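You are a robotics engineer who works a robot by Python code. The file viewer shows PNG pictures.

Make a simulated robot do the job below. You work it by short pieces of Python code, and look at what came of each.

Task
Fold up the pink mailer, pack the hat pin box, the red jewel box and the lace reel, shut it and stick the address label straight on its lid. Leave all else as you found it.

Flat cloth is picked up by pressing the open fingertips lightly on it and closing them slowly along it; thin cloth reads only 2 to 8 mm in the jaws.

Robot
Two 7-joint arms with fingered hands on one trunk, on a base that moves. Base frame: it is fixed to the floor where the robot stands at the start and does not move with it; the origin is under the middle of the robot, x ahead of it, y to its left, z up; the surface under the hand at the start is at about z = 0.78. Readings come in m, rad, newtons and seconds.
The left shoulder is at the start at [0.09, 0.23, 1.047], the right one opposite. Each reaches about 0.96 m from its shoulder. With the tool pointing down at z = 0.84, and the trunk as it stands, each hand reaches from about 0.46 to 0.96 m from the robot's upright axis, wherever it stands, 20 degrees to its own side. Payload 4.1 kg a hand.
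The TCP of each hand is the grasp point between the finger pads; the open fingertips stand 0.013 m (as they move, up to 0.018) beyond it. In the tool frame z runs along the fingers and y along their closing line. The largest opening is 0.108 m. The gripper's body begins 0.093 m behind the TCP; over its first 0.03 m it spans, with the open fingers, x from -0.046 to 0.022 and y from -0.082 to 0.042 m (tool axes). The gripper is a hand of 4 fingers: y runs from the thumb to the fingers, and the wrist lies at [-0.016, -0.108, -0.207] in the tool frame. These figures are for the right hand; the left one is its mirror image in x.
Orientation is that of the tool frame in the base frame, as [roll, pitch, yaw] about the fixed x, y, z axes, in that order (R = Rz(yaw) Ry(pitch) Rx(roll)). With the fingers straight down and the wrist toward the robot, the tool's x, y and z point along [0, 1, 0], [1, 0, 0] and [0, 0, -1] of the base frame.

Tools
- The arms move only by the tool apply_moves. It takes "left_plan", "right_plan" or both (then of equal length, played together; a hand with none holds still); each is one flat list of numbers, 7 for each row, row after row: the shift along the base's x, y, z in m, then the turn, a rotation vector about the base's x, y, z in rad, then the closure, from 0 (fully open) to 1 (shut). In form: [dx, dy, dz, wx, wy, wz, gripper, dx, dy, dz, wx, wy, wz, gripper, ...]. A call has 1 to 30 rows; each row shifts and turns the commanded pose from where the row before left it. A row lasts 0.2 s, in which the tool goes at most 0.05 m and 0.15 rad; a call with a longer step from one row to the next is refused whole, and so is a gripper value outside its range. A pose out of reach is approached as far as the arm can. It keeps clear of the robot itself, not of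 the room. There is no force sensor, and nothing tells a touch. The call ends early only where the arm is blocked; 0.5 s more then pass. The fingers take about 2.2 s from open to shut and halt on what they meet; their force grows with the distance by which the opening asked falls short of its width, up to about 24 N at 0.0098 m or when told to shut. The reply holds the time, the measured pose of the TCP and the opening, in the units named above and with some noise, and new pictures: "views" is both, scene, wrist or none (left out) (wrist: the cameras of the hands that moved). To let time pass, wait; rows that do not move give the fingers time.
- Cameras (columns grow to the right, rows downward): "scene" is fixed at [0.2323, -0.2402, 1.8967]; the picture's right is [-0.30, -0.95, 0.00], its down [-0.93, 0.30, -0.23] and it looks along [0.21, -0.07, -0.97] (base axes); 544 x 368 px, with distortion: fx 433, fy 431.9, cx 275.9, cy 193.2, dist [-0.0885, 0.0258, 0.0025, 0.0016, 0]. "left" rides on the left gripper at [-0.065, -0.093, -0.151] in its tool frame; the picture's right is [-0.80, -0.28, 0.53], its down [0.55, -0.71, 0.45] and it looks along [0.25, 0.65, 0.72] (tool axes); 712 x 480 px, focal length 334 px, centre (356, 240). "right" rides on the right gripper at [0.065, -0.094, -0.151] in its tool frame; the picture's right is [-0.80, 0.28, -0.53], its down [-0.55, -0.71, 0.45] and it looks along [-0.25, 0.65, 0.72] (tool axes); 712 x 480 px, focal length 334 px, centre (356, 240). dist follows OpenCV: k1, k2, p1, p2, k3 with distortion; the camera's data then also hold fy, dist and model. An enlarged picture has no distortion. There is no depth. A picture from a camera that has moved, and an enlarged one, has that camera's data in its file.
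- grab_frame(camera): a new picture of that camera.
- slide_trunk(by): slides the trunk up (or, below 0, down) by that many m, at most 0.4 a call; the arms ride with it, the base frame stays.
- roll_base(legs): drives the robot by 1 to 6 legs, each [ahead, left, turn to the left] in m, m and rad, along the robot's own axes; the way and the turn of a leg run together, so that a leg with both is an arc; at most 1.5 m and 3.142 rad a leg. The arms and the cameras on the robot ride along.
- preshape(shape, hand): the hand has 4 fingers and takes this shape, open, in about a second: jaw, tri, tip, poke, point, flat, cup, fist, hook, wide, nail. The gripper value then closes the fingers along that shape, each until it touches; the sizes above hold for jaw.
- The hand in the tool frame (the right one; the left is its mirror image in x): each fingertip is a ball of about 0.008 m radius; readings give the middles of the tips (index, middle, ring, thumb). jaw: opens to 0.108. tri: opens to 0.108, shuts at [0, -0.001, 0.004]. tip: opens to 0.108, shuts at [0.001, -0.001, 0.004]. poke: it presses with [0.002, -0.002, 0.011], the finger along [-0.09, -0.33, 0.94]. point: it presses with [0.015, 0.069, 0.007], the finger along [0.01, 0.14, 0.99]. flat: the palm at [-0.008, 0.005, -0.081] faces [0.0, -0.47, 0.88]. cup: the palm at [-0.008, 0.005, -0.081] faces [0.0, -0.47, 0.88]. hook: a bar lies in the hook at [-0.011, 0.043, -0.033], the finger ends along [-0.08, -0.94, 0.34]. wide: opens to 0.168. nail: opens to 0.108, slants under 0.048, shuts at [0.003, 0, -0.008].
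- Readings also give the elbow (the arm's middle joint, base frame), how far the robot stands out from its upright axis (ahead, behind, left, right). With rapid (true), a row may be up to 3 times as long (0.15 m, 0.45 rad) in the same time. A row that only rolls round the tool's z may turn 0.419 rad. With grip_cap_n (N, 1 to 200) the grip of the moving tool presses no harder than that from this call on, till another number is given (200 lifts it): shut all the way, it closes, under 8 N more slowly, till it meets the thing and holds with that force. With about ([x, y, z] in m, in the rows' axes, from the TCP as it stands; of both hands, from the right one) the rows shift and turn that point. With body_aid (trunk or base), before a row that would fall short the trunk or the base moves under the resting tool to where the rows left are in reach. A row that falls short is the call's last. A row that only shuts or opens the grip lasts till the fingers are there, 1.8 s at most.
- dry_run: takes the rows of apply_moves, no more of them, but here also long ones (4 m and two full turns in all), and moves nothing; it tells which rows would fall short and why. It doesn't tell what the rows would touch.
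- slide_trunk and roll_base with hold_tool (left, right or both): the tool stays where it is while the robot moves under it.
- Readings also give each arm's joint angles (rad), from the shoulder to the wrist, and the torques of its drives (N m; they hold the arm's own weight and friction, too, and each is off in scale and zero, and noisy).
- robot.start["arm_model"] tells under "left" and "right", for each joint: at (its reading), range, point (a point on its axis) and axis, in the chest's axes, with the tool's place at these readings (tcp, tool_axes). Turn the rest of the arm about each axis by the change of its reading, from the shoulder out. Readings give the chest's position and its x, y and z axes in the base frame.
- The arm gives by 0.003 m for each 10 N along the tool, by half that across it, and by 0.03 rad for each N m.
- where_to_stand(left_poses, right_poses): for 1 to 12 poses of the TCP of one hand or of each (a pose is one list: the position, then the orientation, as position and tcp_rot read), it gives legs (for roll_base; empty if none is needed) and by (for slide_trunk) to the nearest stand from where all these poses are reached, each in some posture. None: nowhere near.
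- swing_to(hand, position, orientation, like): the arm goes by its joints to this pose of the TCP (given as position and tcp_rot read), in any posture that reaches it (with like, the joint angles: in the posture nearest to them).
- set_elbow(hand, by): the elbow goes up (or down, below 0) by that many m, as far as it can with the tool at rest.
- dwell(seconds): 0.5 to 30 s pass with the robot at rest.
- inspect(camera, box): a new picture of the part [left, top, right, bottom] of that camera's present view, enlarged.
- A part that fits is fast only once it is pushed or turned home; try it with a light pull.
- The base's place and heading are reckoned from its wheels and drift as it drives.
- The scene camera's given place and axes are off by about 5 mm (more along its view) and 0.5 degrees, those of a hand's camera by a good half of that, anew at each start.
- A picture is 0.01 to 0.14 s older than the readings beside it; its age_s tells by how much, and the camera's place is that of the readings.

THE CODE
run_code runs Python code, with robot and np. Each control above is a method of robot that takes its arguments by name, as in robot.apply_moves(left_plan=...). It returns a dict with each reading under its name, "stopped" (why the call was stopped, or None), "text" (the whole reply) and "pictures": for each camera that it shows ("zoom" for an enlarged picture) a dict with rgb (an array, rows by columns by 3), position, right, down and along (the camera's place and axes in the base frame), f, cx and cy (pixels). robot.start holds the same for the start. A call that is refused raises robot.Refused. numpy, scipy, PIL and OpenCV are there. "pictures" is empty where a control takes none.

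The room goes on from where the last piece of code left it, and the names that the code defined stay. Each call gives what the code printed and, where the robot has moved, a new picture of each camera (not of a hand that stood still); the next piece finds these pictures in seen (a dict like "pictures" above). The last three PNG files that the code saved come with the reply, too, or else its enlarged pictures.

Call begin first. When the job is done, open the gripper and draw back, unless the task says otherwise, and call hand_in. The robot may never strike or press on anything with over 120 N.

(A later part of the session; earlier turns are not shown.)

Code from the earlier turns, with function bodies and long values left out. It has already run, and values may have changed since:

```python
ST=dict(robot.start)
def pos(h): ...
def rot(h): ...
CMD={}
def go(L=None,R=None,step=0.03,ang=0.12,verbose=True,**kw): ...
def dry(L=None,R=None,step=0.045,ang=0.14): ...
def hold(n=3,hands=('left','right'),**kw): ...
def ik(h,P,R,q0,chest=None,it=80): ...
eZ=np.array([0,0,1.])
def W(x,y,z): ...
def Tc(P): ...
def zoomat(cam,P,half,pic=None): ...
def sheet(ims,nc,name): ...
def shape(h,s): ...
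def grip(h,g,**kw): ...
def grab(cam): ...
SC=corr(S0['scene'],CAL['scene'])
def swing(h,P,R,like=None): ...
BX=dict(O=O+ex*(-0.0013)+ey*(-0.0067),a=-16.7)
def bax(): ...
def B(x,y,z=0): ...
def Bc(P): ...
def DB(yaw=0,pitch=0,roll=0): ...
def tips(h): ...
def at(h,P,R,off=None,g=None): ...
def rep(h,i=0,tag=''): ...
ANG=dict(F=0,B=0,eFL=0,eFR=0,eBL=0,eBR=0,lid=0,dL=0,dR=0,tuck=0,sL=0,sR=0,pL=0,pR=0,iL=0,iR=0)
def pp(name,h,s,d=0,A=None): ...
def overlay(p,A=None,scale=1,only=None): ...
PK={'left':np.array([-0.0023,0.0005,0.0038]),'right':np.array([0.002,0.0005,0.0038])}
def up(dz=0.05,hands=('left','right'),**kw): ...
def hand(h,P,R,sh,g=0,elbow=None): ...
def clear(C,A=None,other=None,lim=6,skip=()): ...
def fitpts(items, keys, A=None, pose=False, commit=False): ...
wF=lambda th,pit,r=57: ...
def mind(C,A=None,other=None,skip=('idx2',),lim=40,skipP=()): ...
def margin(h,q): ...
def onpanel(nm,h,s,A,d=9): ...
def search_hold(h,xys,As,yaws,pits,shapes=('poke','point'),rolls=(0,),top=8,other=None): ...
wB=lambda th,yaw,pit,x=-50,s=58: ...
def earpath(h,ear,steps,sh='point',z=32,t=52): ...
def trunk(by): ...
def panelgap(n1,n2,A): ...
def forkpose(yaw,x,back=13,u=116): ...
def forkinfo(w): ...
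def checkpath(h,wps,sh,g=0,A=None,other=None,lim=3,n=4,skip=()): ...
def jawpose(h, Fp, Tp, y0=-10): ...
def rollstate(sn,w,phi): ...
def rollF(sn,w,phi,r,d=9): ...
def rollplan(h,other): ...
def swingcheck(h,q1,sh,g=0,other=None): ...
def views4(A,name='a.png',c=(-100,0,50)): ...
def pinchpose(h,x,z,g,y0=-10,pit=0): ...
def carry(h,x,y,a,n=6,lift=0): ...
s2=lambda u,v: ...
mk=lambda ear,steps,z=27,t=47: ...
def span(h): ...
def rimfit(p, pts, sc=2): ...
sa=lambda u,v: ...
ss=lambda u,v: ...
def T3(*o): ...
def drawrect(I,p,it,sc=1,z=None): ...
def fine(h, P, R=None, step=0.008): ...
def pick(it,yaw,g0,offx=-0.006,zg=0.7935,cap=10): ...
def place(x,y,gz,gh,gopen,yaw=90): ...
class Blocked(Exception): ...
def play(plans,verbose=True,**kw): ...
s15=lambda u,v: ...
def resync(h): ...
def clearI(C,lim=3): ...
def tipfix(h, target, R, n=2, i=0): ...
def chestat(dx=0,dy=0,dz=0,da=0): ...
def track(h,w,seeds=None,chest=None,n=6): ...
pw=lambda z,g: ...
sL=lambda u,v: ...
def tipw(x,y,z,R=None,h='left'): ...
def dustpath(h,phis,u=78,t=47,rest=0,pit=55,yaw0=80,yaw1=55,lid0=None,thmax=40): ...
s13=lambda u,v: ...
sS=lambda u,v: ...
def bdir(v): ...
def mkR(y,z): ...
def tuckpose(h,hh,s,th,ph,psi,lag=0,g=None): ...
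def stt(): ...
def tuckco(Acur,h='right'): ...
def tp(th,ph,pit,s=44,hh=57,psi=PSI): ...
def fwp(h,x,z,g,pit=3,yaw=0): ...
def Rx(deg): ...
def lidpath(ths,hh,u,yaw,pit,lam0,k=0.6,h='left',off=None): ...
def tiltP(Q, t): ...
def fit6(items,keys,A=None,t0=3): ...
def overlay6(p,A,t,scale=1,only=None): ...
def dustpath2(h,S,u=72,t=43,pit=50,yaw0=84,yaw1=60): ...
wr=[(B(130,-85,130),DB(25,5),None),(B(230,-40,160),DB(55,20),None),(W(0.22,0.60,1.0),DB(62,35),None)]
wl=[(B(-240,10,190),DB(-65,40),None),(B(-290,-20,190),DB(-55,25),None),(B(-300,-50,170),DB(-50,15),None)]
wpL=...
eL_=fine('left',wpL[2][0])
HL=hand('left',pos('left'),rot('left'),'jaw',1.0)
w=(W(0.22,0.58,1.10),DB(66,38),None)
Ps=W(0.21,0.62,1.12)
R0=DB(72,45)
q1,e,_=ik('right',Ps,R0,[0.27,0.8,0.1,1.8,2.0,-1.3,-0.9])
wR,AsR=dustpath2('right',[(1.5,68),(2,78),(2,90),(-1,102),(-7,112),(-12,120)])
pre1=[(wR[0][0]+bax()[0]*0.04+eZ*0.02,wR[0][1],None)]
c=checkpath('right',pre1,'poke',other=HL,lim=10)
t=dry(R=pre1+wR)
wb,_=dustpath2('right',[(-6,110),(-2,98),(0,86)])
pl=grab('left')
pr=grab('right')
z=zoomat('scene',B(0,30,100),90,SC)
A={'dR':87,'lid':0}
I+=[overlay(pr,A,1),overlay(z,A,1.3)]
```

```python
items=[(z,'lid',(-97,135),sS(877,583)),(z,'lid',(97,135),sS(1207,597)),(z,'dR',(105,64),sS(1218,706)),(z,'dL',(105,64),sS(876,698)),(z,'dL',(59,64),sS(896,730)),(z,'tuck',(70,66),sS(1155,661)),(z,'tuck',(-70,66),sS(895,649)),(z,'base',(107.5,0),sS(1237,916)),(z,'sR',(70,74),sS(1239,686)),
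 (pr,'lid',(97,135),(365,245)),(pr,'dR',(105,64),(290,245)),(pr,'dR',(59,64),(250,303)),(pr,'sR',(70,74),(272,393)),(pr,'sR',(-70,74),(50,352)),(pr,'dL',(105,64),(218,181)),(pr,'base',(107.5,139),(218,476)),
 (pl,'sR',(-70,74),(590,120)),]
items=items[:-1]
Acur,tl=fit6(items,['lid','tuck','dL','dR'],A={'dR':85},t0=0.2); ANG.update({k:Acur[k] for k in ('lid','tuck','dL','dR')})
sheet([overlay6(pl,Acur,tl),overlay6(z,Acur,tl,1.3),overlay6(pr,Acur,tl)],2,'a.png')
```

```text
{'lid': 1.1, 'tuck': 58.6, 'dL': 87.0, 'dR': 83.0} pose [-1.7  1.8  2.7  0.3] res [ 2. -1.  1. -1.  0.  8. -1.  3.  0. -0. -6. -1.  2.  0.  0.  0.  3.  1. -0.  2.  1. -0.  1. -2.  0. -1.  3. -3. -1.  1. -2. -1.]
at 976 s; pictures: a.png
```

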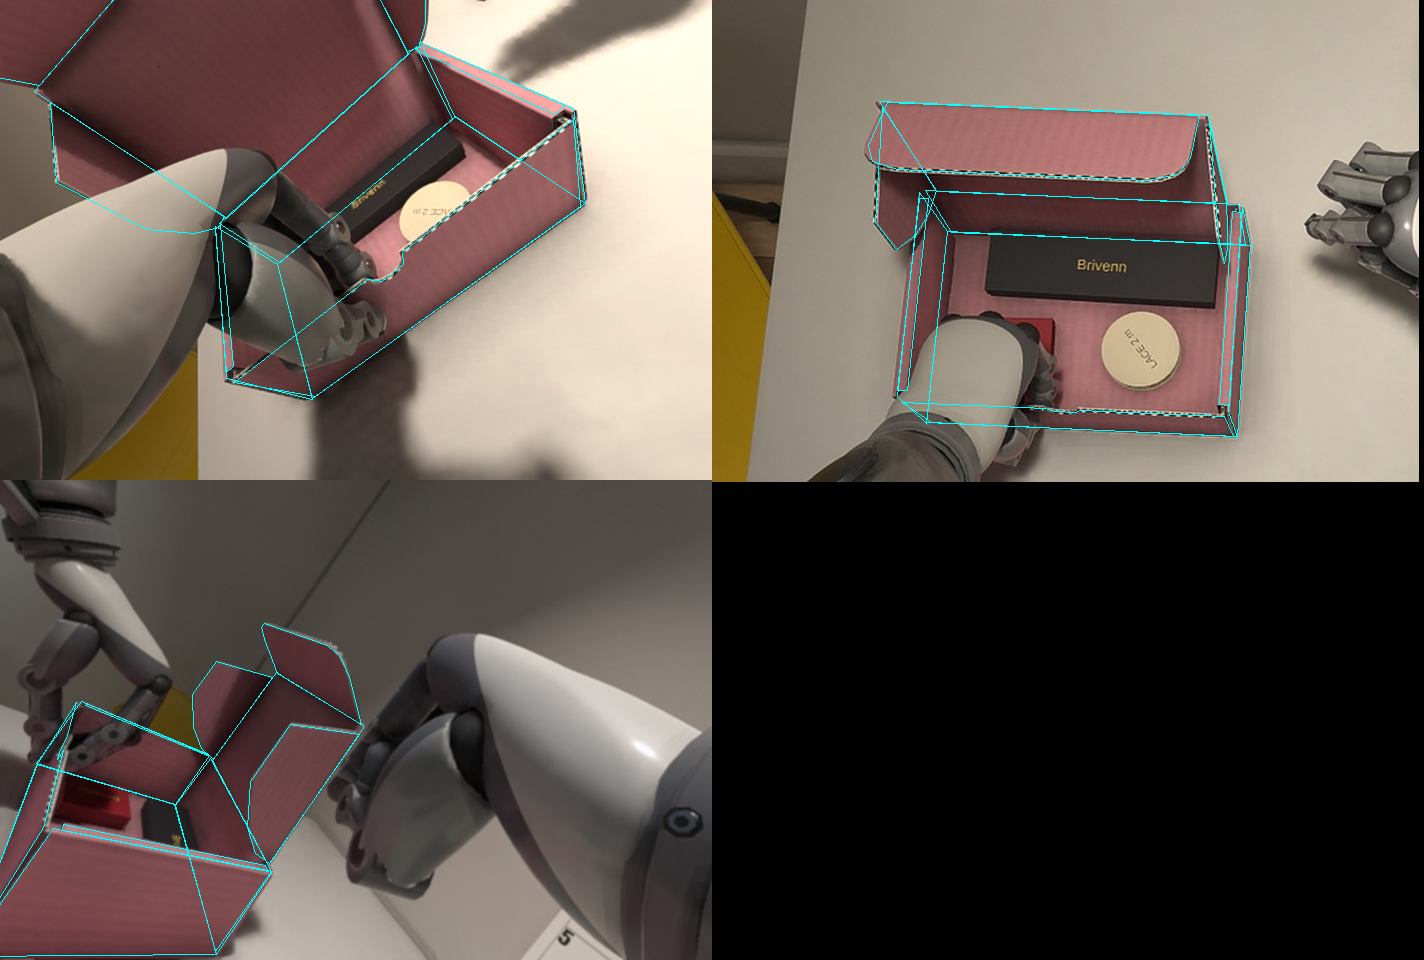

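```python
HL=hand('left',pos('left'),rot('left'),'jaw',1.0)
wR,AsR=dustpath2('right',[(1,76),(1,88),(-1,102),(-6,112),(-10,121)])
t=dry(R=wR); print(t[:40]); go(R=wR[0],step=0.02); go(R=wR[1:],step=0.008); rep('right')
wb,_=dustpath2('right',[(-6,110),(-2,98),(0,86)])
go(R=wb+[(wb[-1][0]+bax()[0]*0.05+eZ*0.02,wb[-1][1],None)],step=0.012)
pl=grab('left'); pr=grab('right'); z=zoomat('scene',B(0,30,100),90,SC); A={'dR':87,'lid':1}; sheet([overlay(pr,A,1),overlay(z,A,1.3)],2,'a.png')
LP=dict(hh=35,u=120,yaw=88,pit=20,lam0=25,h='right')
wl,Al=lidpath([-7,0,8,16,24,32],**LP); R0=wl[1][1]; wl[0]=(wl[0][0],R0,None)
for w_,A in zip(wl[1:],Al[1:]): print(clear(hand('right',w_[0],w_[1],'poke'),A,HL,5),clear(HL,A,None,12,skip=[(f+k,'F') for f in('idx','mid','ring','thumb') for k in '012']))
preR=[(CMD['right'][0]+bax()[0]*0.01+eZ*0.06,None,None),(wl[0][0]+bax()[0]*0.11+eZ*0.04,Rx(10)*R0,None),(wl[0][0]+bax()[0]*0.03+eZ*0.02,R0,None),wl[0]]
c=checkpath('right',preR,'poke',other=HL,lim=30); t=dry(R=preR+wl); print(t[:160])
```

```text
every row is in reach
right fingertips a
right pos [ 0.6021 -0.2814  0.9284] err [-0.0009 -0.0004 -0.0007] rerr 0.005 w 0.0
right pos [ 0.6269 -0.2545  0.9356] err [ 0.0008 -0.0006  0.0002] rerr 0.004 w 0.0
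 [ 84.3  46.5 151.7] [ 0.8 -0.6  0.2] [0.0027, -0.0015, 0.0027] [15.78, 5.44, 6.58, 8.37, -0.1, 0.61, 0.31]
right pos [ 0.5859 -0.3204  0.95  ] err [-0.0006  0.0002  0.0002] rerr 0.003 w 0.0
{'idx2-lid': 0, 'thumb2-lid': 5, 'idx1-lid': 4, 'thumb1-lid': 4, 'idx2-tuck': 4, 'thumb2-tuck': 5, 'idx1-tuck': 4, 'thumb1-tuck': 4} {}
{'idx2-lid': 0, 'idx1-lid': 4, 'thumb1-lid': 5, 'idx2-tuck': 5, 'idx1-tuck': 4, 'thumb1-tuck': 5} {}
{'idx2-lid': 0} {}
{'idx2-lid': 0} {}
{'idx2-lid': 0} {}
clearance: {(2, 'idx2-lid'): 17, (2, 'idx1-lid'): 25, (2, 'idx2-dR'): 24, (2, 'idx2-tuck'): 17, (2, 'idx1-tuck'): 25, (2, 'flange-sheet'): 29, (2, 'wrist-sheet'): 23, (2, 'thumb2-lid'): 28, (2, 'thumb1-lid'): 27, (2, 'thumb2-tuck'): 28, (2, 'thumb1-tuck'): 27, (3, 'flange-sheet'): 28, (3, 'wrist-sheet'): 8, (3, 'idx2-lid'): 17, (3, 'thumb2-lid'): 21, (3, 'idx1-lid'): 21, (3, 'thumb1-lid'): 20, (3, 'idx2-tuck'): 17, (3, 'thumb2-tuck'): 21, (3, 'idx1-tuck'): 21, (3, 'thumb1-tuck'): 20, (3, 'thumb1-dR'): 30, (3, 'thumb0-lid'): 22, (3, 'thumb0-tuck'): 22, (3, 'thumb0-dR'): 26}
every row is in reach
right fingertips at the last pose, as now bent (base frame): [[0.618, -0.197, 0.963], [0.624, -0.224, 1.012], [0.637, -0.236, 1.017], [0.6
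at 982 s; pictures: scene, right, a.png
```

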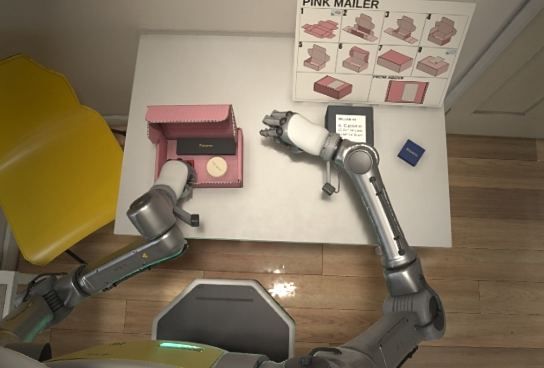

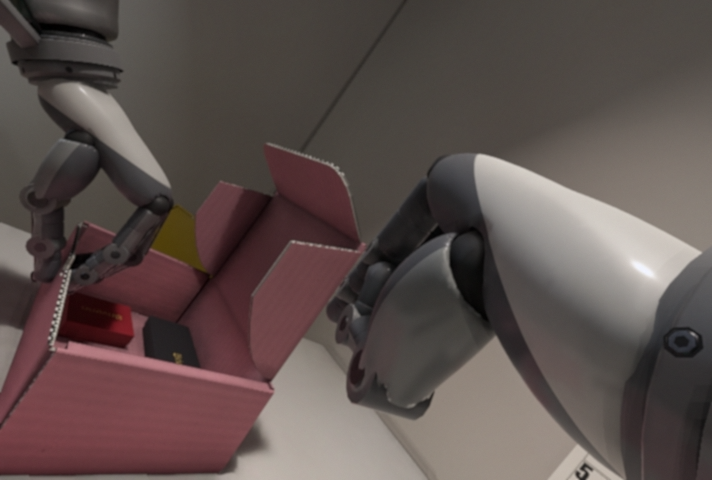

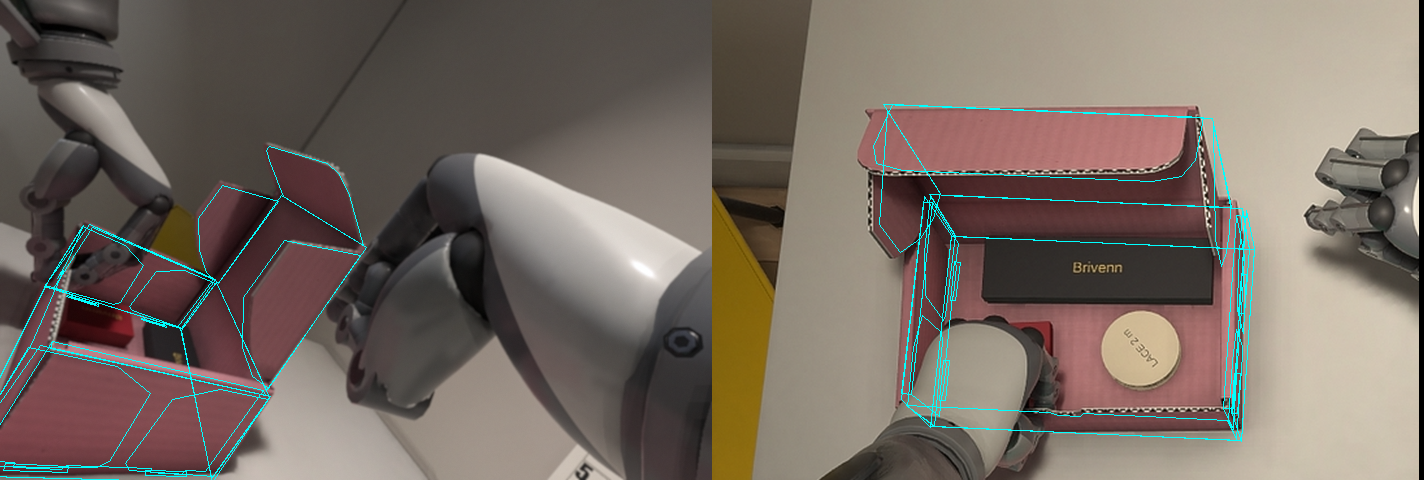

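```python
items=[(z,'lid',(-97,135),s13(866,110)),(z,'lid',(97,135),s13(1197,107)),(z,'dL',(105,64),s13(870,228)),(z,'dL',(59,64),s13(891,257)),(z,'tuck',(70,66),s13(1150,173)),(z,'tuck',(-70,66),s13(890,172)),(z,'base',(107.5,0),s13(1241,430)),(z,'sR',(70,74),s13(1234,200)),
 (pr,'lid',(97,135),(367,245)),(pr,'dR',(105,64),(290,241)),(pr,'dR',(59,64),(251,298)),(pr,'sR',(70,74),(274,392)),(pr,'sR',(-70,74),(51,350)),(pr,'dL',(105,64),(220,181)),(pr,'base',(107.5,139),(222,471))]
Acur,tl=fit6(items,['lid','tuck','dL','dR'],A={'dR':85},t0=0.2); ANG.update({k:Acur[k] for k in ('lid','tuck','dL','dR')})
print(Bc(tips('left')).tolist(),ST['left_joint torques'])
if ANG['dR']<85.5:
    wR,AsR=dustpath2('right',[(1,76),(1,88),(0,102),(-3,112),(-6,123)],t=46)
    t=dry(R=wR); print(t[:40]); go(R=wR[0],step=0.02); go(R=wR[1:],step=0.008); rep('right')
    wb,_=dustpath2('right',[(-3,110),(-1,98),(0,86)],t=46)
    go(R=wb+[(wb[-1][0]+bax()[0]*0.05+eZ*0.02,wb[-1][1],None)],step=0.012)
pl=grab('left'); pr=grab('right'); z=zoomat('scene',B(0,30,100),90,SC); A={'dR':87,'lid':1}; sheet([overlay(pr,A,1),overlay(z,A,1.3)],2,'a.png')
```

```text
{'lid': 0.3, 'tuck': 58.0, 'dL': 86.6, 'dR': 85.5} pose [-4.1  1.8  2.8  0.8] res [ 2. -1.  2.  1. -0.  1.  0.  0. -6. -1.  1.  1. -0.  0.  1.  1. -0. -0.  1. -0.  1. -1.  0. -3.  5. -2. -1.  0. -2.  1.]
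[[-20.7, -66.1, 49.2], [-38.6, -67.1, 50.5], [-55.7, -65.1, 54.6], [-28.7, -79.5, 49.2]] [5.06, 0.21, 1.71, 3.27, 0.32, -0.69, -0.02]
at 982 s; pictures: a.png
```

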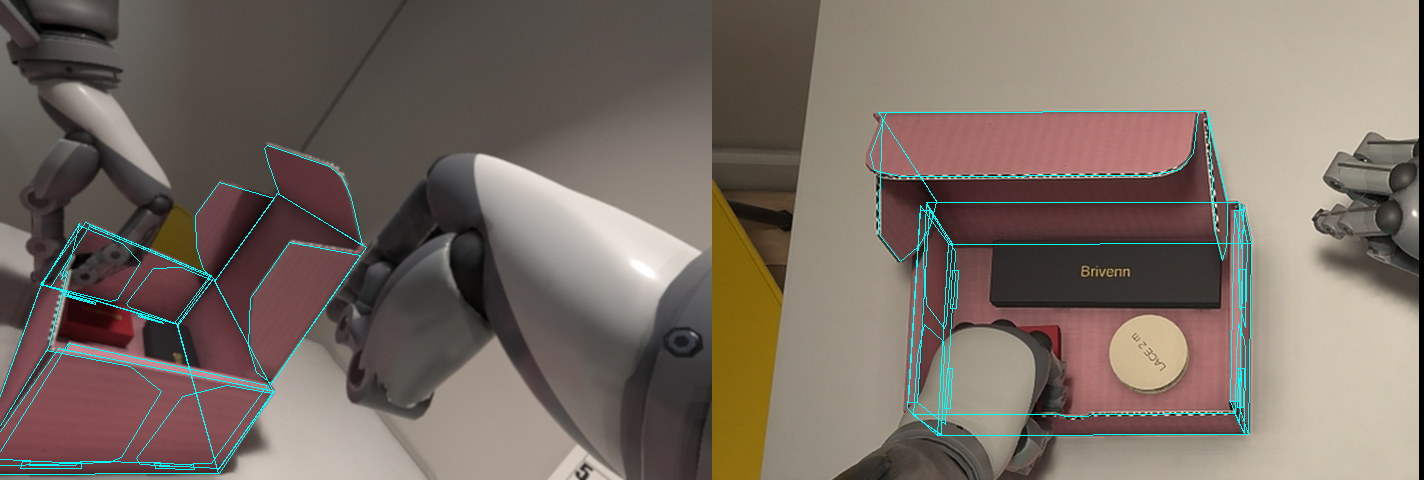

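```python
HL=hand('left',pos('left'),rot('left'),'jaw',1.0)
LP=dict(hh=-5,u=122,yaw=86,pit=16,lam0=24,h='right')
wl,Al=lidpath([-7,0,8,16,22,28,33],**LP); R0=wl[1][1]; wl[0]=(wl[0][0],R0,None)
for w_,A in zip(wl[1:],Al[1:]): print(clear(hand('right',w_[0],w_[1],'poke'),A,HL,4),clear(HL,A,None,12,skip=[(f+k,'F') for f in('idx','mid','ring','thumb') for k in '012']))
preR=[(B(150,50,270),DB(72,30),None),(wl[0][0]+bax()[0]*0.05+eZ*0.085,Rx(12)*R0,None),(wl[0][0]+eZ*0.045,R0,None),wl[0]]
c=checkpath('right',preR,'poke',other=HL,lim=25); t=dry(R=preR+wl); print(t[:160])
assert t.startswith('every') and min(c.values())>8
go(R=preR[:2]); go(R=preR[2:],step=0.02); go(R=wl[1:4],step=0.009,verbose=False)
for w_ in wl[4:]: go(R=w_,step=0.007,verbose=False); rep('right')
pl=grab('left'); pr=grab('right'); z=zoomat('scene',B(0,0,100),75,SC); A=dict(Al[-1],lid=31); sheet([overlay6(pl,A,0),overlay6(z,A,0,1.3),overlay6(pr,A,0)],2,'a.png')
```

```text
{'idx2-lid': 0, 'idx1-lid': 3, 'idx2-tuck': 4, 'idx1-tuck': 3} {}
{'idx2-lid': 0} {}
{'idx2-lid': 0} {}
{'idx2-lid': 0} {}
{'idx2-lid': 0} {}
{'idx2-lid': 0} {}
clearance: {(3, 'idx2-lid'): 16, (3, 'idx2-tuck'): 16, (3, 'thumb2-lid'): 20, (3, 'idx1-lid'): 19, (3, 'thumb1-lid'): 19, (3, 'thumb2-tuck'): 20, (3, 'idx1-tuck'): 19, (3, 'thumb1-tuck'): 19, (3, 'thumb0-lid'): 23, (3, 'thumb0-tuck'): 23}
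every row is in reach
right fingertips at the last pose, as now bent (base frame): [[0.632, -0.155, 0.964], [0.639, -0.177, 1.015], [0.652, -0.189, 1.021], [0.6
right pos [ 0.699  -0.23    1.0614] err [-0.0012 -0.0006  0.0009] rerr 0.001 w 0.0
right pos [ 0.7153 -0.1828  0.9759] err [-0.0001 -0.001   0.0004] rerr 0.003 w 0.0
 [ -5.4  38.9 192.3] [0.9 1.5 0.5] [0.0032, -0.0007, 0.0029] [23.23, 4.91, 8.72, 4.84, -0.07, 0.11, 0.3]
 [ -5.4  27.1 187.3] [-0.6 -0.4  0.8] [0.0021, 0.0014, 0.0045] [22.33, 4.07, 8.79, 5.1, -0.03, 0.2, 0.32]
 [ -6.8  18.  183.1] [0.3 0.6 0.9] [0.0021, 0.0014, 0.0045] [21.36, 4.43, 8.24, 4.98, -0.15, 0.18, 0.32]
at 992 s; pictures: scene, right, a.png
```

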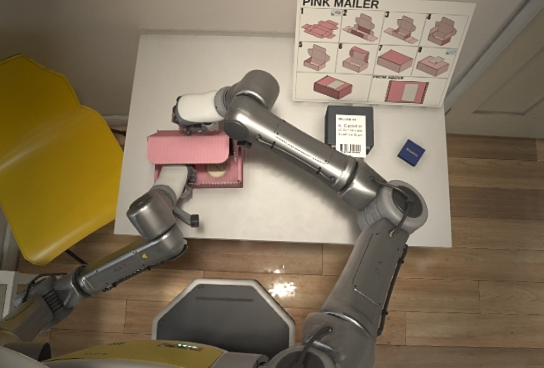

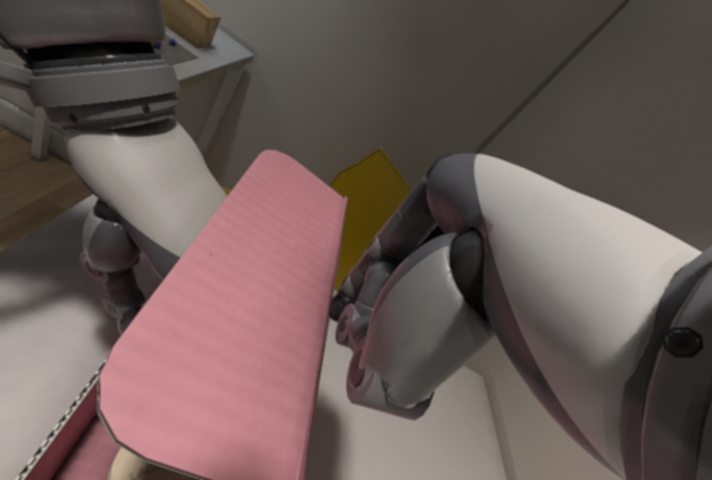

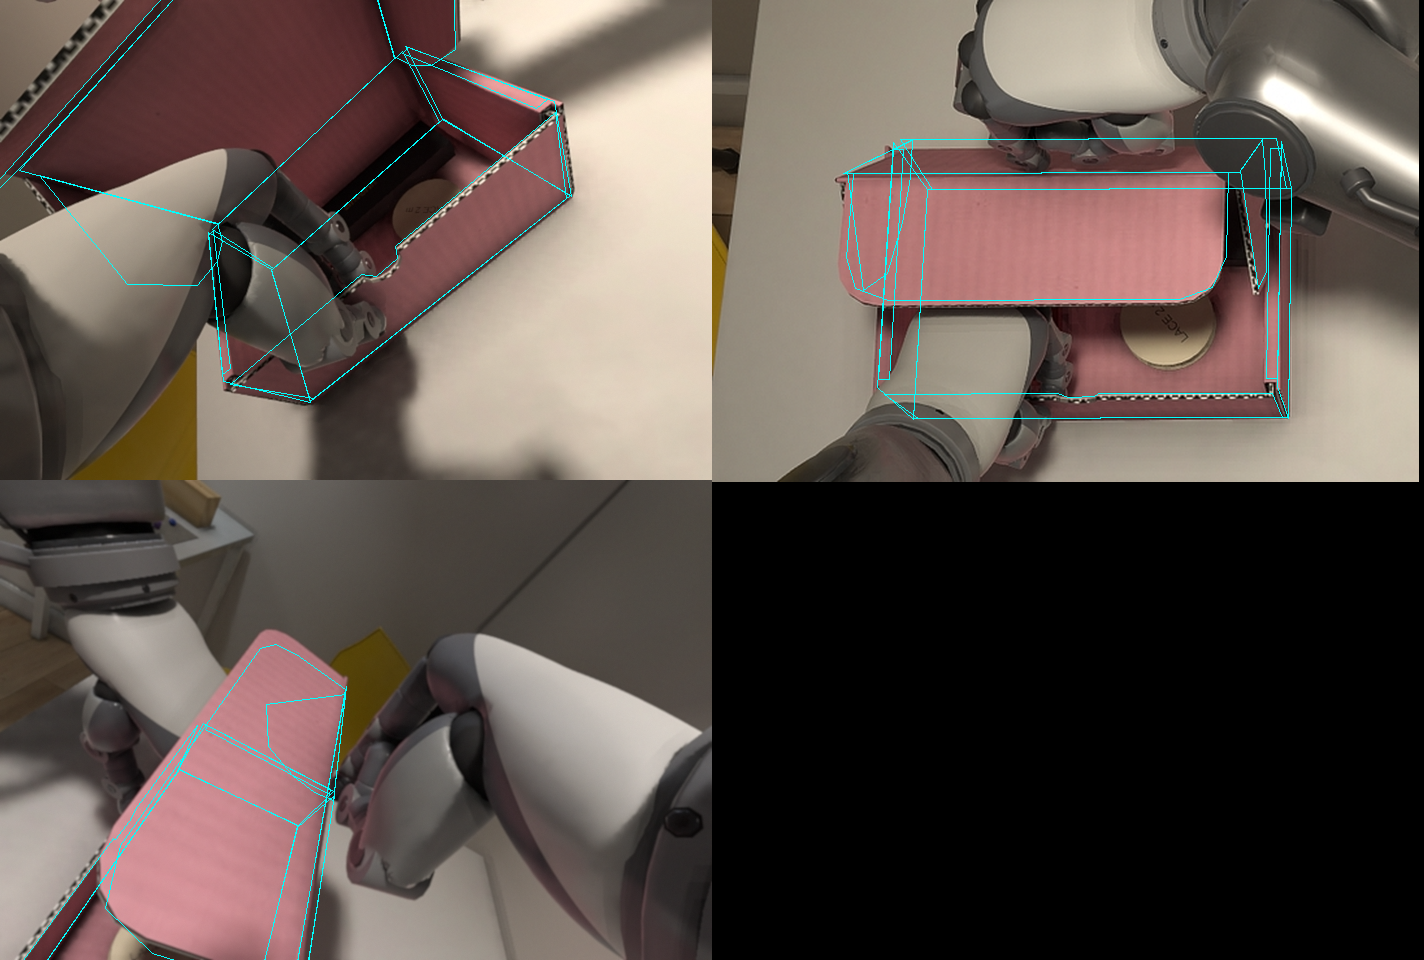

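```python
wl,Al=lidpath([26],**LP); go(R=wl,step=0.007,verbose=False); ANG['lid']=25
up(0.007,('left',),step=0.003); grip('left',0.78)
p0,Rq=CMD['left']; Rn=DB(-8,25); Rm=DB(-10,38)
wx=[(p0+eZ*0.008-bax()[1]*0.002,Rn,None),(p0+eZ*0.035-bax()[1]*0.012,Rm,None),(p0+eZ*0.05-bax()[1]*0.05-bax()[0]*0.03,DB(-20,38),None),(B(-150,-120,110),DB(-35,38),None)]
c=checkpath('left',wx,'jaw',0.78,lim=10); t=dry(L=wx); print(t[:200])
```

```text
clearance: {(0, 'idx2-F'): 7, (0, 'idx1-F'): 8, (0, 'mid2-F'): 9, (1, 'idx2-F'): 4, (1, 'mid2-F'): 7, (1, 'ring2-F'): 9, (1, 'idx1-F'): 9}
every row is in reach
left fingertips at the last pose, as now bent (base frame): [[0.551, 0.006, 0.9], [0.566, 0.018, 0.9], [0.578, 0.029, 0.903], [0.539, 0.038, 0.876]]
at 996 s; pictures: scene, right, left
```

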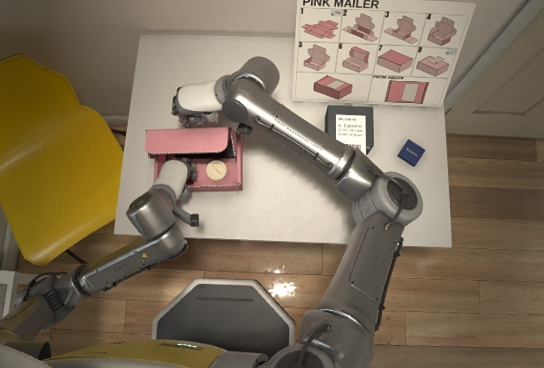

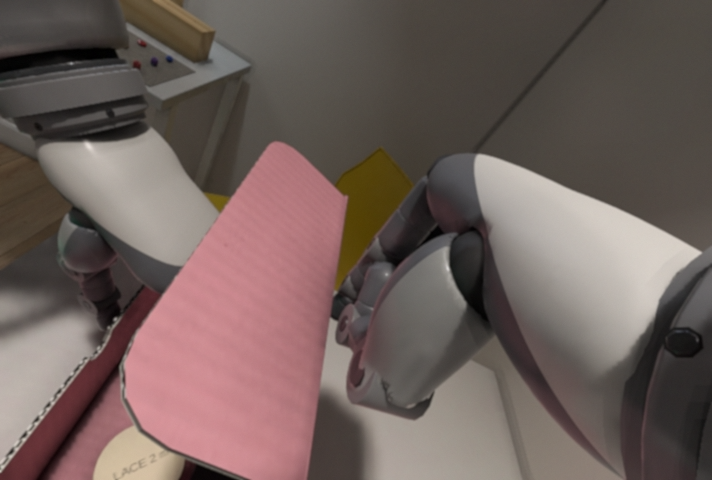

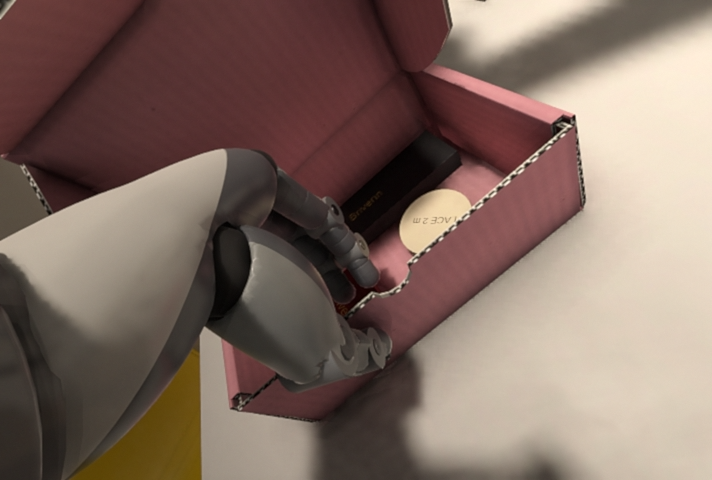

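```python
go(L=wx[:2],step=0.012); go(L=wx[2:],step=0.025)
w=(B(-270,-110,140),DB(-45,35),None); t=dry(L=w); print(t[:100]); assert t.startswith('every'); go(L=w); shape('left','poke'); hold(3,('left',),verbose=False); print(ST['left_joint angles'])
pl=grab('left'); pr=grab('right'); z=zoomat('scene',B(0,0,100),75,SC); A=dict(lid=22); sheet([overlay6(pl,A,0),overlay6(z,A,0,1.3),overlay6(pr,A,0)],2,'a.png')
```

```text
left pos [ 0.5432 -0.1012  0.8719] err [ 0.0004 -0.0012  0.0007] rerr 0.001 w 0.0244
left pos [0.547  0.0255 0.8917] err [ 0.0003 -0.0008  0.0007] rerr 0.003 w 0.0244
every row is in reach
left fingertips at the last pose, as now bent (base frame): [[0.593, 0.117, 0.
left pos [0.5931 0.1372 0.9217] err [ 0.0003 -0.0003  0.0007] rerr 0.006 w 0.0244
[-0.351, 0.942, -0.218, 1.977, -1.051, 0.38, 1.728]
at 1005 s; pictures: scene, left, a.png
```

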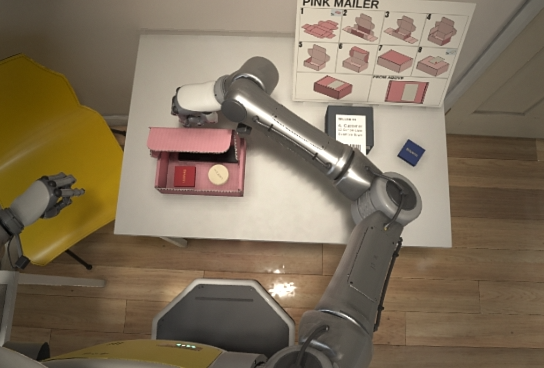

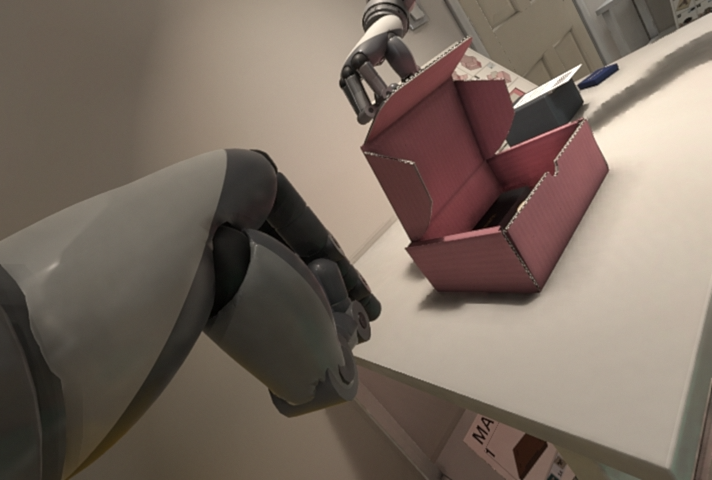

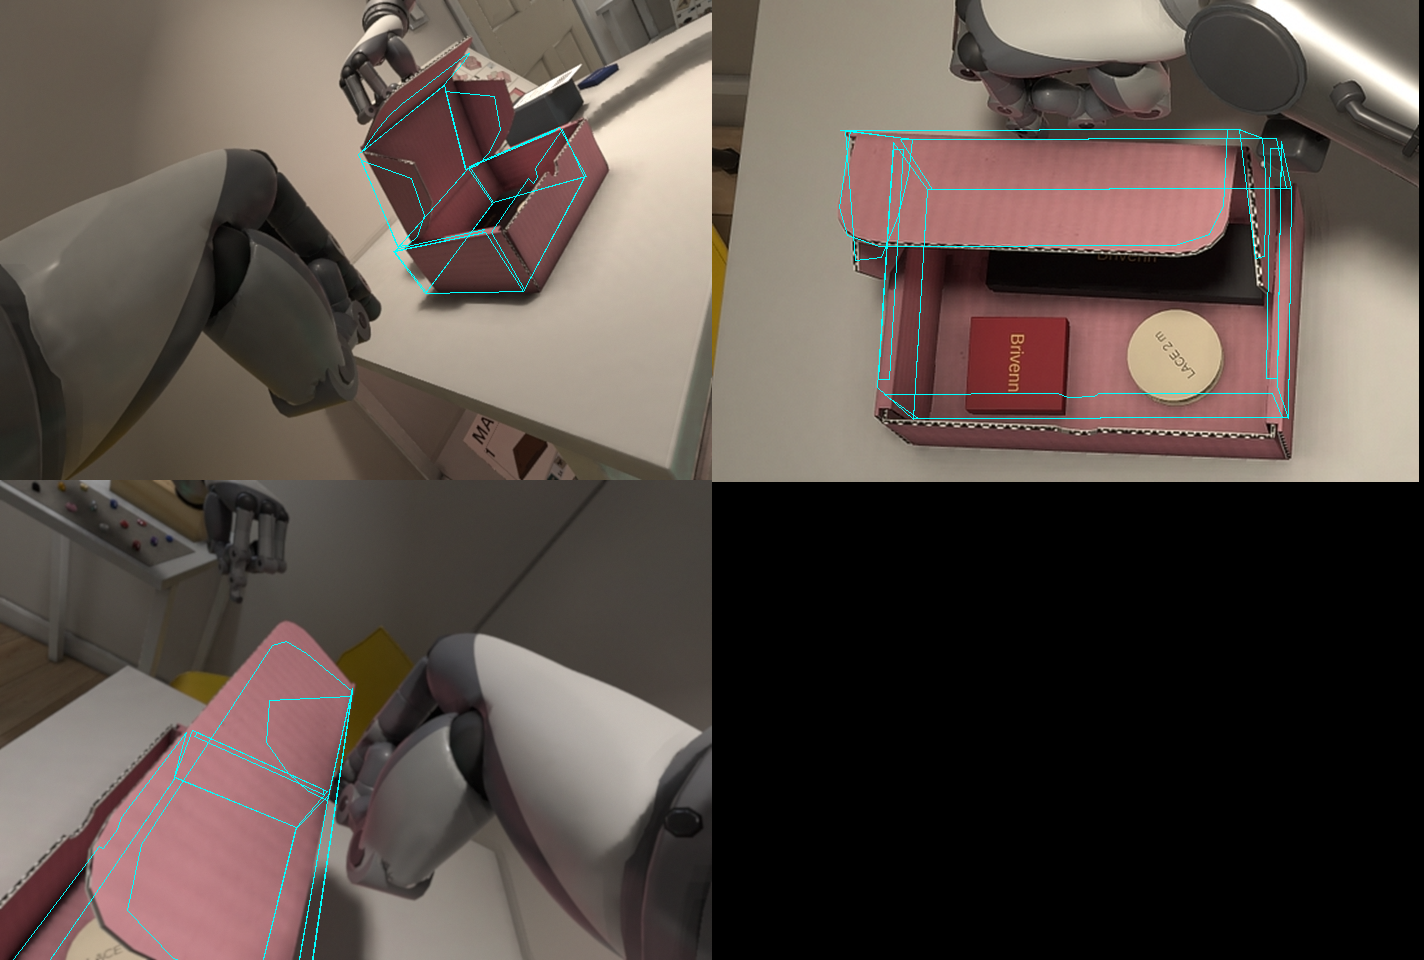

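```python
items=[(z,'lid',(-97,135),s13(845,133)),(z,'lid',(97,135),s13(1247,146)),(z,'dR',(105,64),s13(1260,285)),(z,'dL',(105,64),s13(855,270)),(z,'tuck',(70,66),s13(1180,254)),(z,'tuck',(-70,66),s13(875,243)),(z,'base',(107.5,0),s13(1291,458)),(z,'base',(-107.5,0),s13(912,444)),(z,'sL',(-70,74),s13(876,415)),
 (pl,'sL',(70,74),(405,247)),(pl,'base',(-107.5,0),(539,292)),(pl,'base',(107.5,0),(608,168)),(pl,'base',(-107.5,139),(434,290)),(pl,'dL',(105,64),(414,163)),(pl,'dR',(105,64),(506,81)),(pl,'lid',(-97,135),(361,148))]
Acur,tl=fit6(items,['lid','tuck','dL','dR'],A={'lid':14},t0=0.2); ANG.update({k:Acur[k] for k in ('lid','tuck')}); print(Tc(BX['O']),BX['a'],Bc(tips('right')[0]),pp('lid',0,120,-9))
sheet([overlay6(pl,Acur,tl),overlay6(z,Acur,tl,1.3)],2,'a.png')
qL=np.array(ST['left_joint angles'])
for yaw in (-20,-35,-50):
  for pit in (50,58,64):
    w_=at('left',onpanel('F',-22,55,{}),DB(yaw,pit),PK['left']); H=hand('left',w_[0],w_[1],'poke')
    q,e,pts=ik('left',w_[0],w_[1],qL,it=60)
    print(yaw,pit,[min([30]+[v for k,v in clear(H,{'lid':th},None,30).items() if 'tuck' in k]) for th in (50,55,60,65)],clear(H,None,None,12,skip=('idx2',)),np.round(q,1),round(float(e),3))
```

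```text
{'lid': 15.7, 'tuck': 56.4, 'dL': 87.8, 'dR': 84.5} pose [  4.  -19.6  -2.3   0.7] res [ 1.  0. -1.  1.  0. -1.  1. -0. -3. -0.  1.  0. -2.  1.  1.  1.  1.  1. -1. -1. -0. -1. -1.  2.  2. -1. -1.  2. -3.  0. -1. -1.]
[-0.0625  0.6109  0.781 ] -0.11022819647759174 [-10.7  49.9 187.9] [  0.      53.3347 191.9608]
-20 50 [12, -2, -9, -9] {'idx1-F': 0} [-0.   0.5 -1.   1.8 -1.6 -0.7  1.9] 0.0
-20 58 [23, 8, -6, -10] {'idx1-F': 2} [-0.5 -0.1 -0.5  1.8 -0.3  0.2  0. ] 0.0
-20 64 [30, 15, 0, -9] {'idx1-F': 4} [-0.5 -0.  -0.6  1.8 -0.1  0.4 -0.2] 0.0
-35 50 [3, -8, -10, -9] {'ring1-F': 9, 'ring2-F': 10, 'idx1-F': 0} [-0.3  0.2 -0.5  1.8 -0.9  0.2  0.9] 0.0
-35 58 [15, 1, -9, -9] {'ring1-F': 10, 'ring2-F': 11, 'idx1-F': 2} [-0.4  0.1 -0.5  1.7 -0.6  0.4  0.6] 0.0
-35 64 [24, 9, -6, -10] {'ring1-F': 10, 'ring2-F': 12, 'idx1-F': 3} [-0.3  0.1 -0.5  1.7 -0.4  0.5  0.4] 0.0
-50 50 [0, -13, -10, -9] {'ring1-F': 2, 'mid2-F': 11, 'mid1-F': 10, 'ring2-F': 3, 'idx1-F': 0} [-0.2  0.4 -0.6  1.7 -0.9  0.4  1.1] 0.0
-50 58 [8, -7, -10, -9] {'ring1-F': 0, 'mid2-F': 11, 'mid1-F': 10, 'ring2-F': 1, 'idx1-F': 1} [-0.2  0.3 -0.5  1.6 -0.8  0.5  0.9] 0.0
-50 64 [17, 3, -8, -8] {'wrist-table': 1, 'ring1-F': -1, 'mid2-F': 11, 'mid1-F': 10, 'ring2-F': 0, 'idx1-F': 2} [-0.2  0.2 -0.5  1.6 -0.6  0.7  0.7] 0.0
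at 1005 s; pictures: a.png
```

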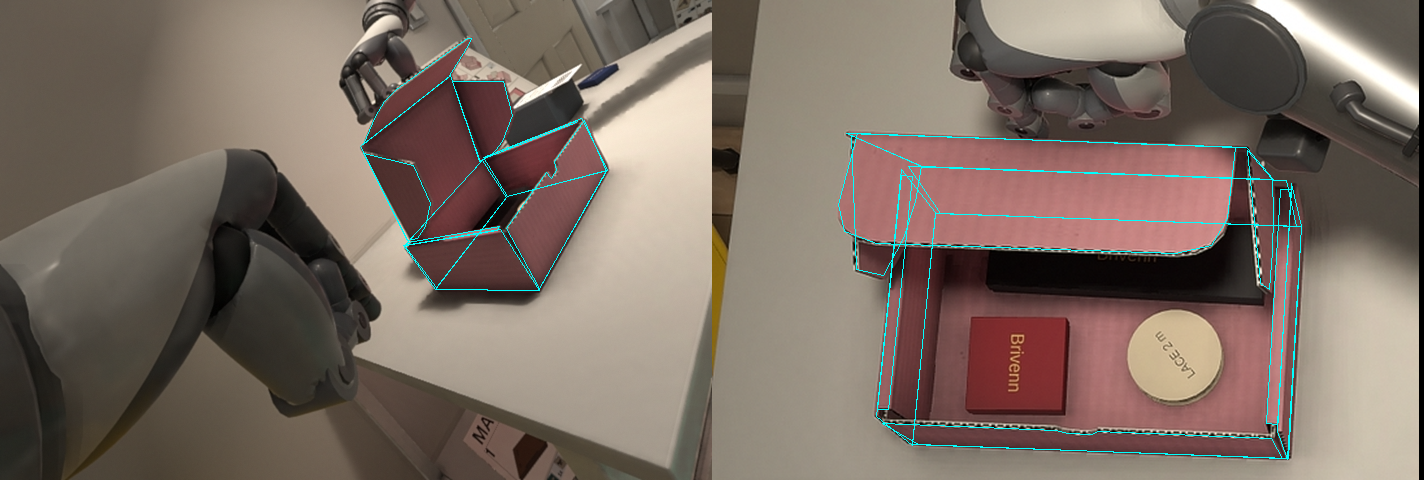

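```python
Rs=DB(-30,62); ws=at('left',onpanel('F',-8,52,{}),Rs,PK['left'])
ap=[(ws[0]-bax()[1]*0.04-bax()[0]*0.10+eZ*0.03,DB(-38,55),None),(ws[0]-bax()[1]*0.025,Rs,None),ws]
c=checkpath('left',ap,'poke',lim=8); t=dry(L=ap); print(t[:100]); assert t.startswith('every')
go(L=ap[:2]); go(L=ws,step=0.008); rep('left'); print(ST['left_joint angles'])
HL=hand('left',pos('left'),rot('left'),'poke')
LP=dict(hh=-9,u=117,yaw=86,pit=16,lam0=24,h='right')
wl,Al=lidpath([20,26,32,39,46,52],**LP)
for w_,A in zip(wl,Al): print(clear(hand('right',w_[0],w_[1],'poke'),A,HL,4),clear(HL,A,None,15,skip=[(f+k,'F') for f in('idx','mid','ring','thumb') for k in '012']))
t=dry(R=wl); print(t[:60]); assert t.startswith('every')
go(R=wl[:3],step=0.007,verbose=False); rep('right')
pl=grab('left'); z=zoomat('scene',B(0,0,100),75,SC); A=dict(lid=30); sheet([overlay6(pl,A,0),overlay6(z,A,0,1.3)],2,'a.png')
```

```text
clearance: {(2, 'idx2-F'): 0, (2, 'idx1-F'): 3}
every row is in reach
left fingertips at the last pose, as now bent (base frame): [[0.52, -0.115, 0.
left pos [ 0.4973 -0.1023  0.8352] err [-0.0005 -0.0004  0.0002] rerr 0.002 w 0.0
left pos [ 0.5208 -0.1112  0.8336] err [-0.0005 -0.0007 -0.0014] rerr 0.007 w 0.0
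 [ -7.3 -83.9  49.1] [-0.5 -0.7 -1.4] [-0.0034, -0.0024, 0.003] [0.52, -3.36, -0.39, 6.42, -0.15, 0.87, 0.0]
[-0.414, -0.028, -0.452, 1.66, -0.618, 0.464, 0.431]
{'idx2-lid': 0} {}
{'idx2-lid': 0} {}
{'idx2-lid': 0} {}
{'idx2-lid': 0} {}
{'idx2-lid': 0} {}
{'idx2-lid': 0} {}
every row is in reach
right fingertips at the last pose, as 
 [ -8.4  21.6 178.9] [ 0.6  0.1 -0.5] [0.0031, -0.0004, 0.0034] [20.47, 4.52, 8.34, 5.12, -0.22, 0.13, 0.32]
at 1011 s; pictures: scene, right, left, a.png
```

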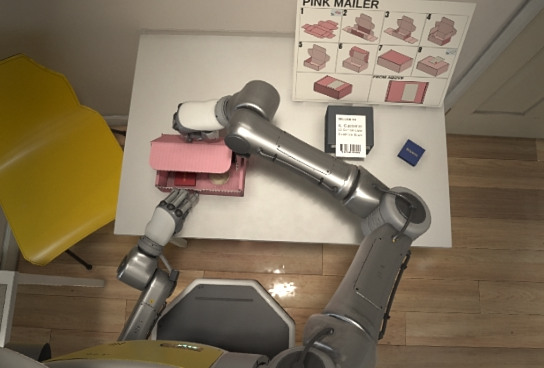

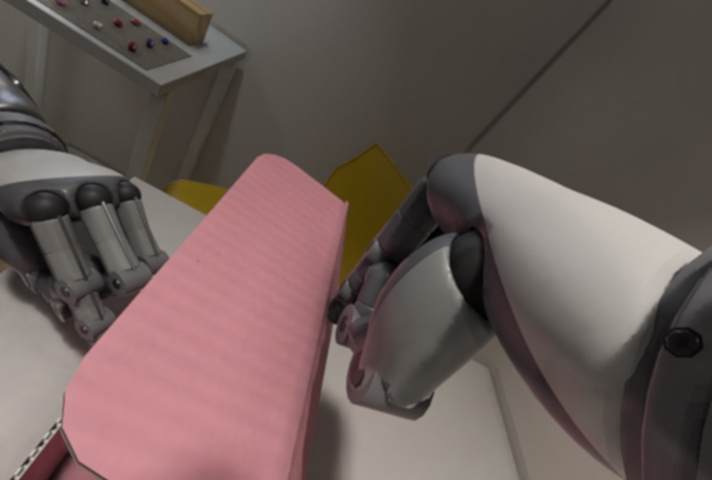

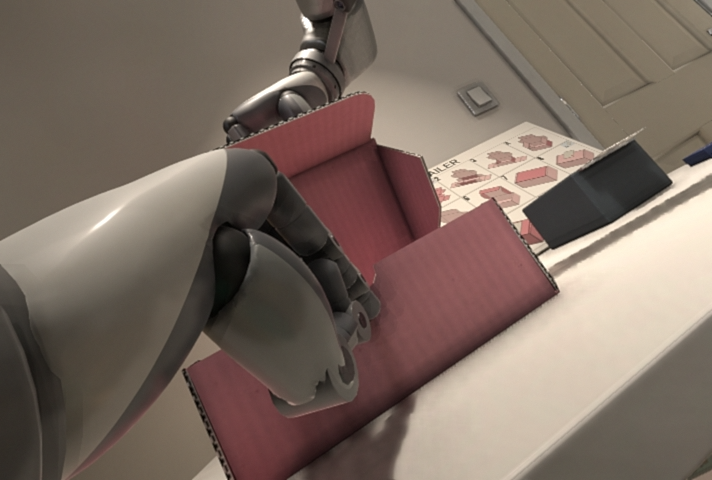

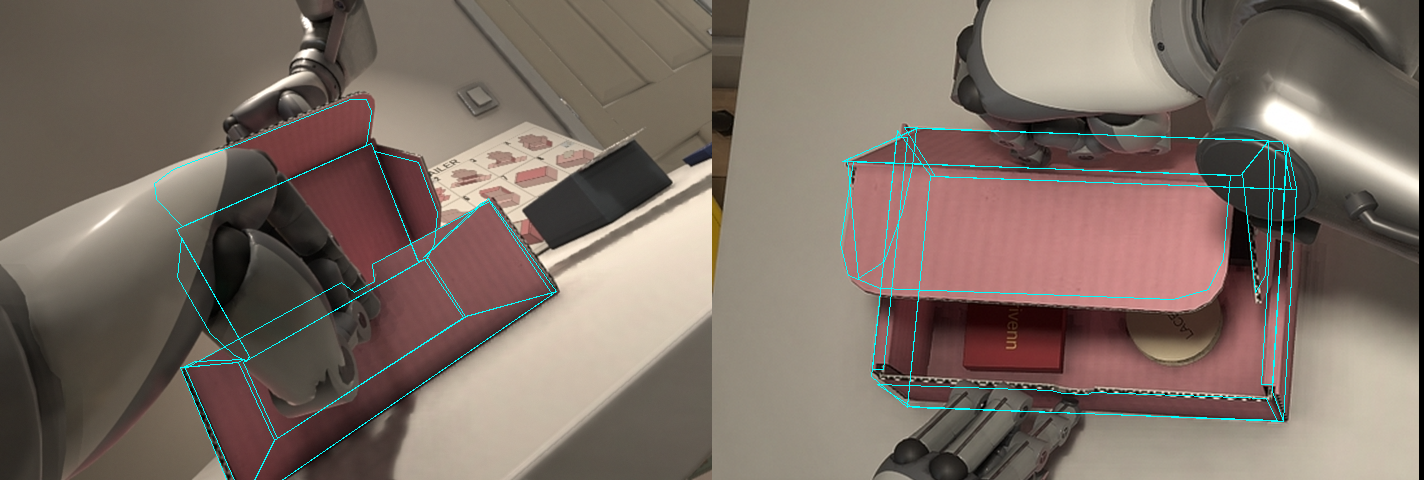

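```python
for w_ in wl[3:]: go(R=w_,step=0.007,verbose=False); rep('right')
pl=grab('left'); pr=grab('right'); z=zoomat('scene',B(0,0,100),75,SC); A=dict(lid=51,tuck=58); sheet([overlay6(pl,A,0),overlay6(z,A,0,1.3),overlay6(pr,A,0)],2,'a.png')
```

```text
[ -9.   10.3 172. ] [-0.1 -1.  -0.2] [0.0017, 0.0014, 0.0042] [20.06, 4.49, 8.11, 5.45, -0.23, 0.57, 0.34]
 [ -8.3  -0.9 165. ] [ 1.2 -0.2  0.5] [0.002, -0.0002, 0.0031] [18.27, 4.6, 7.5, 5.51, -0.6, 0.28, 0.39]
 [ -7.2 -11.5 155.1] [ 0.6 -0.2 -0.4] [0.003, -0.0013, 0.0033] [18.54, 4.26, 7.75, 5.74, -0.47, 0.37, 0.35]
at 1014 s; pictures: scene, right, a.png
```

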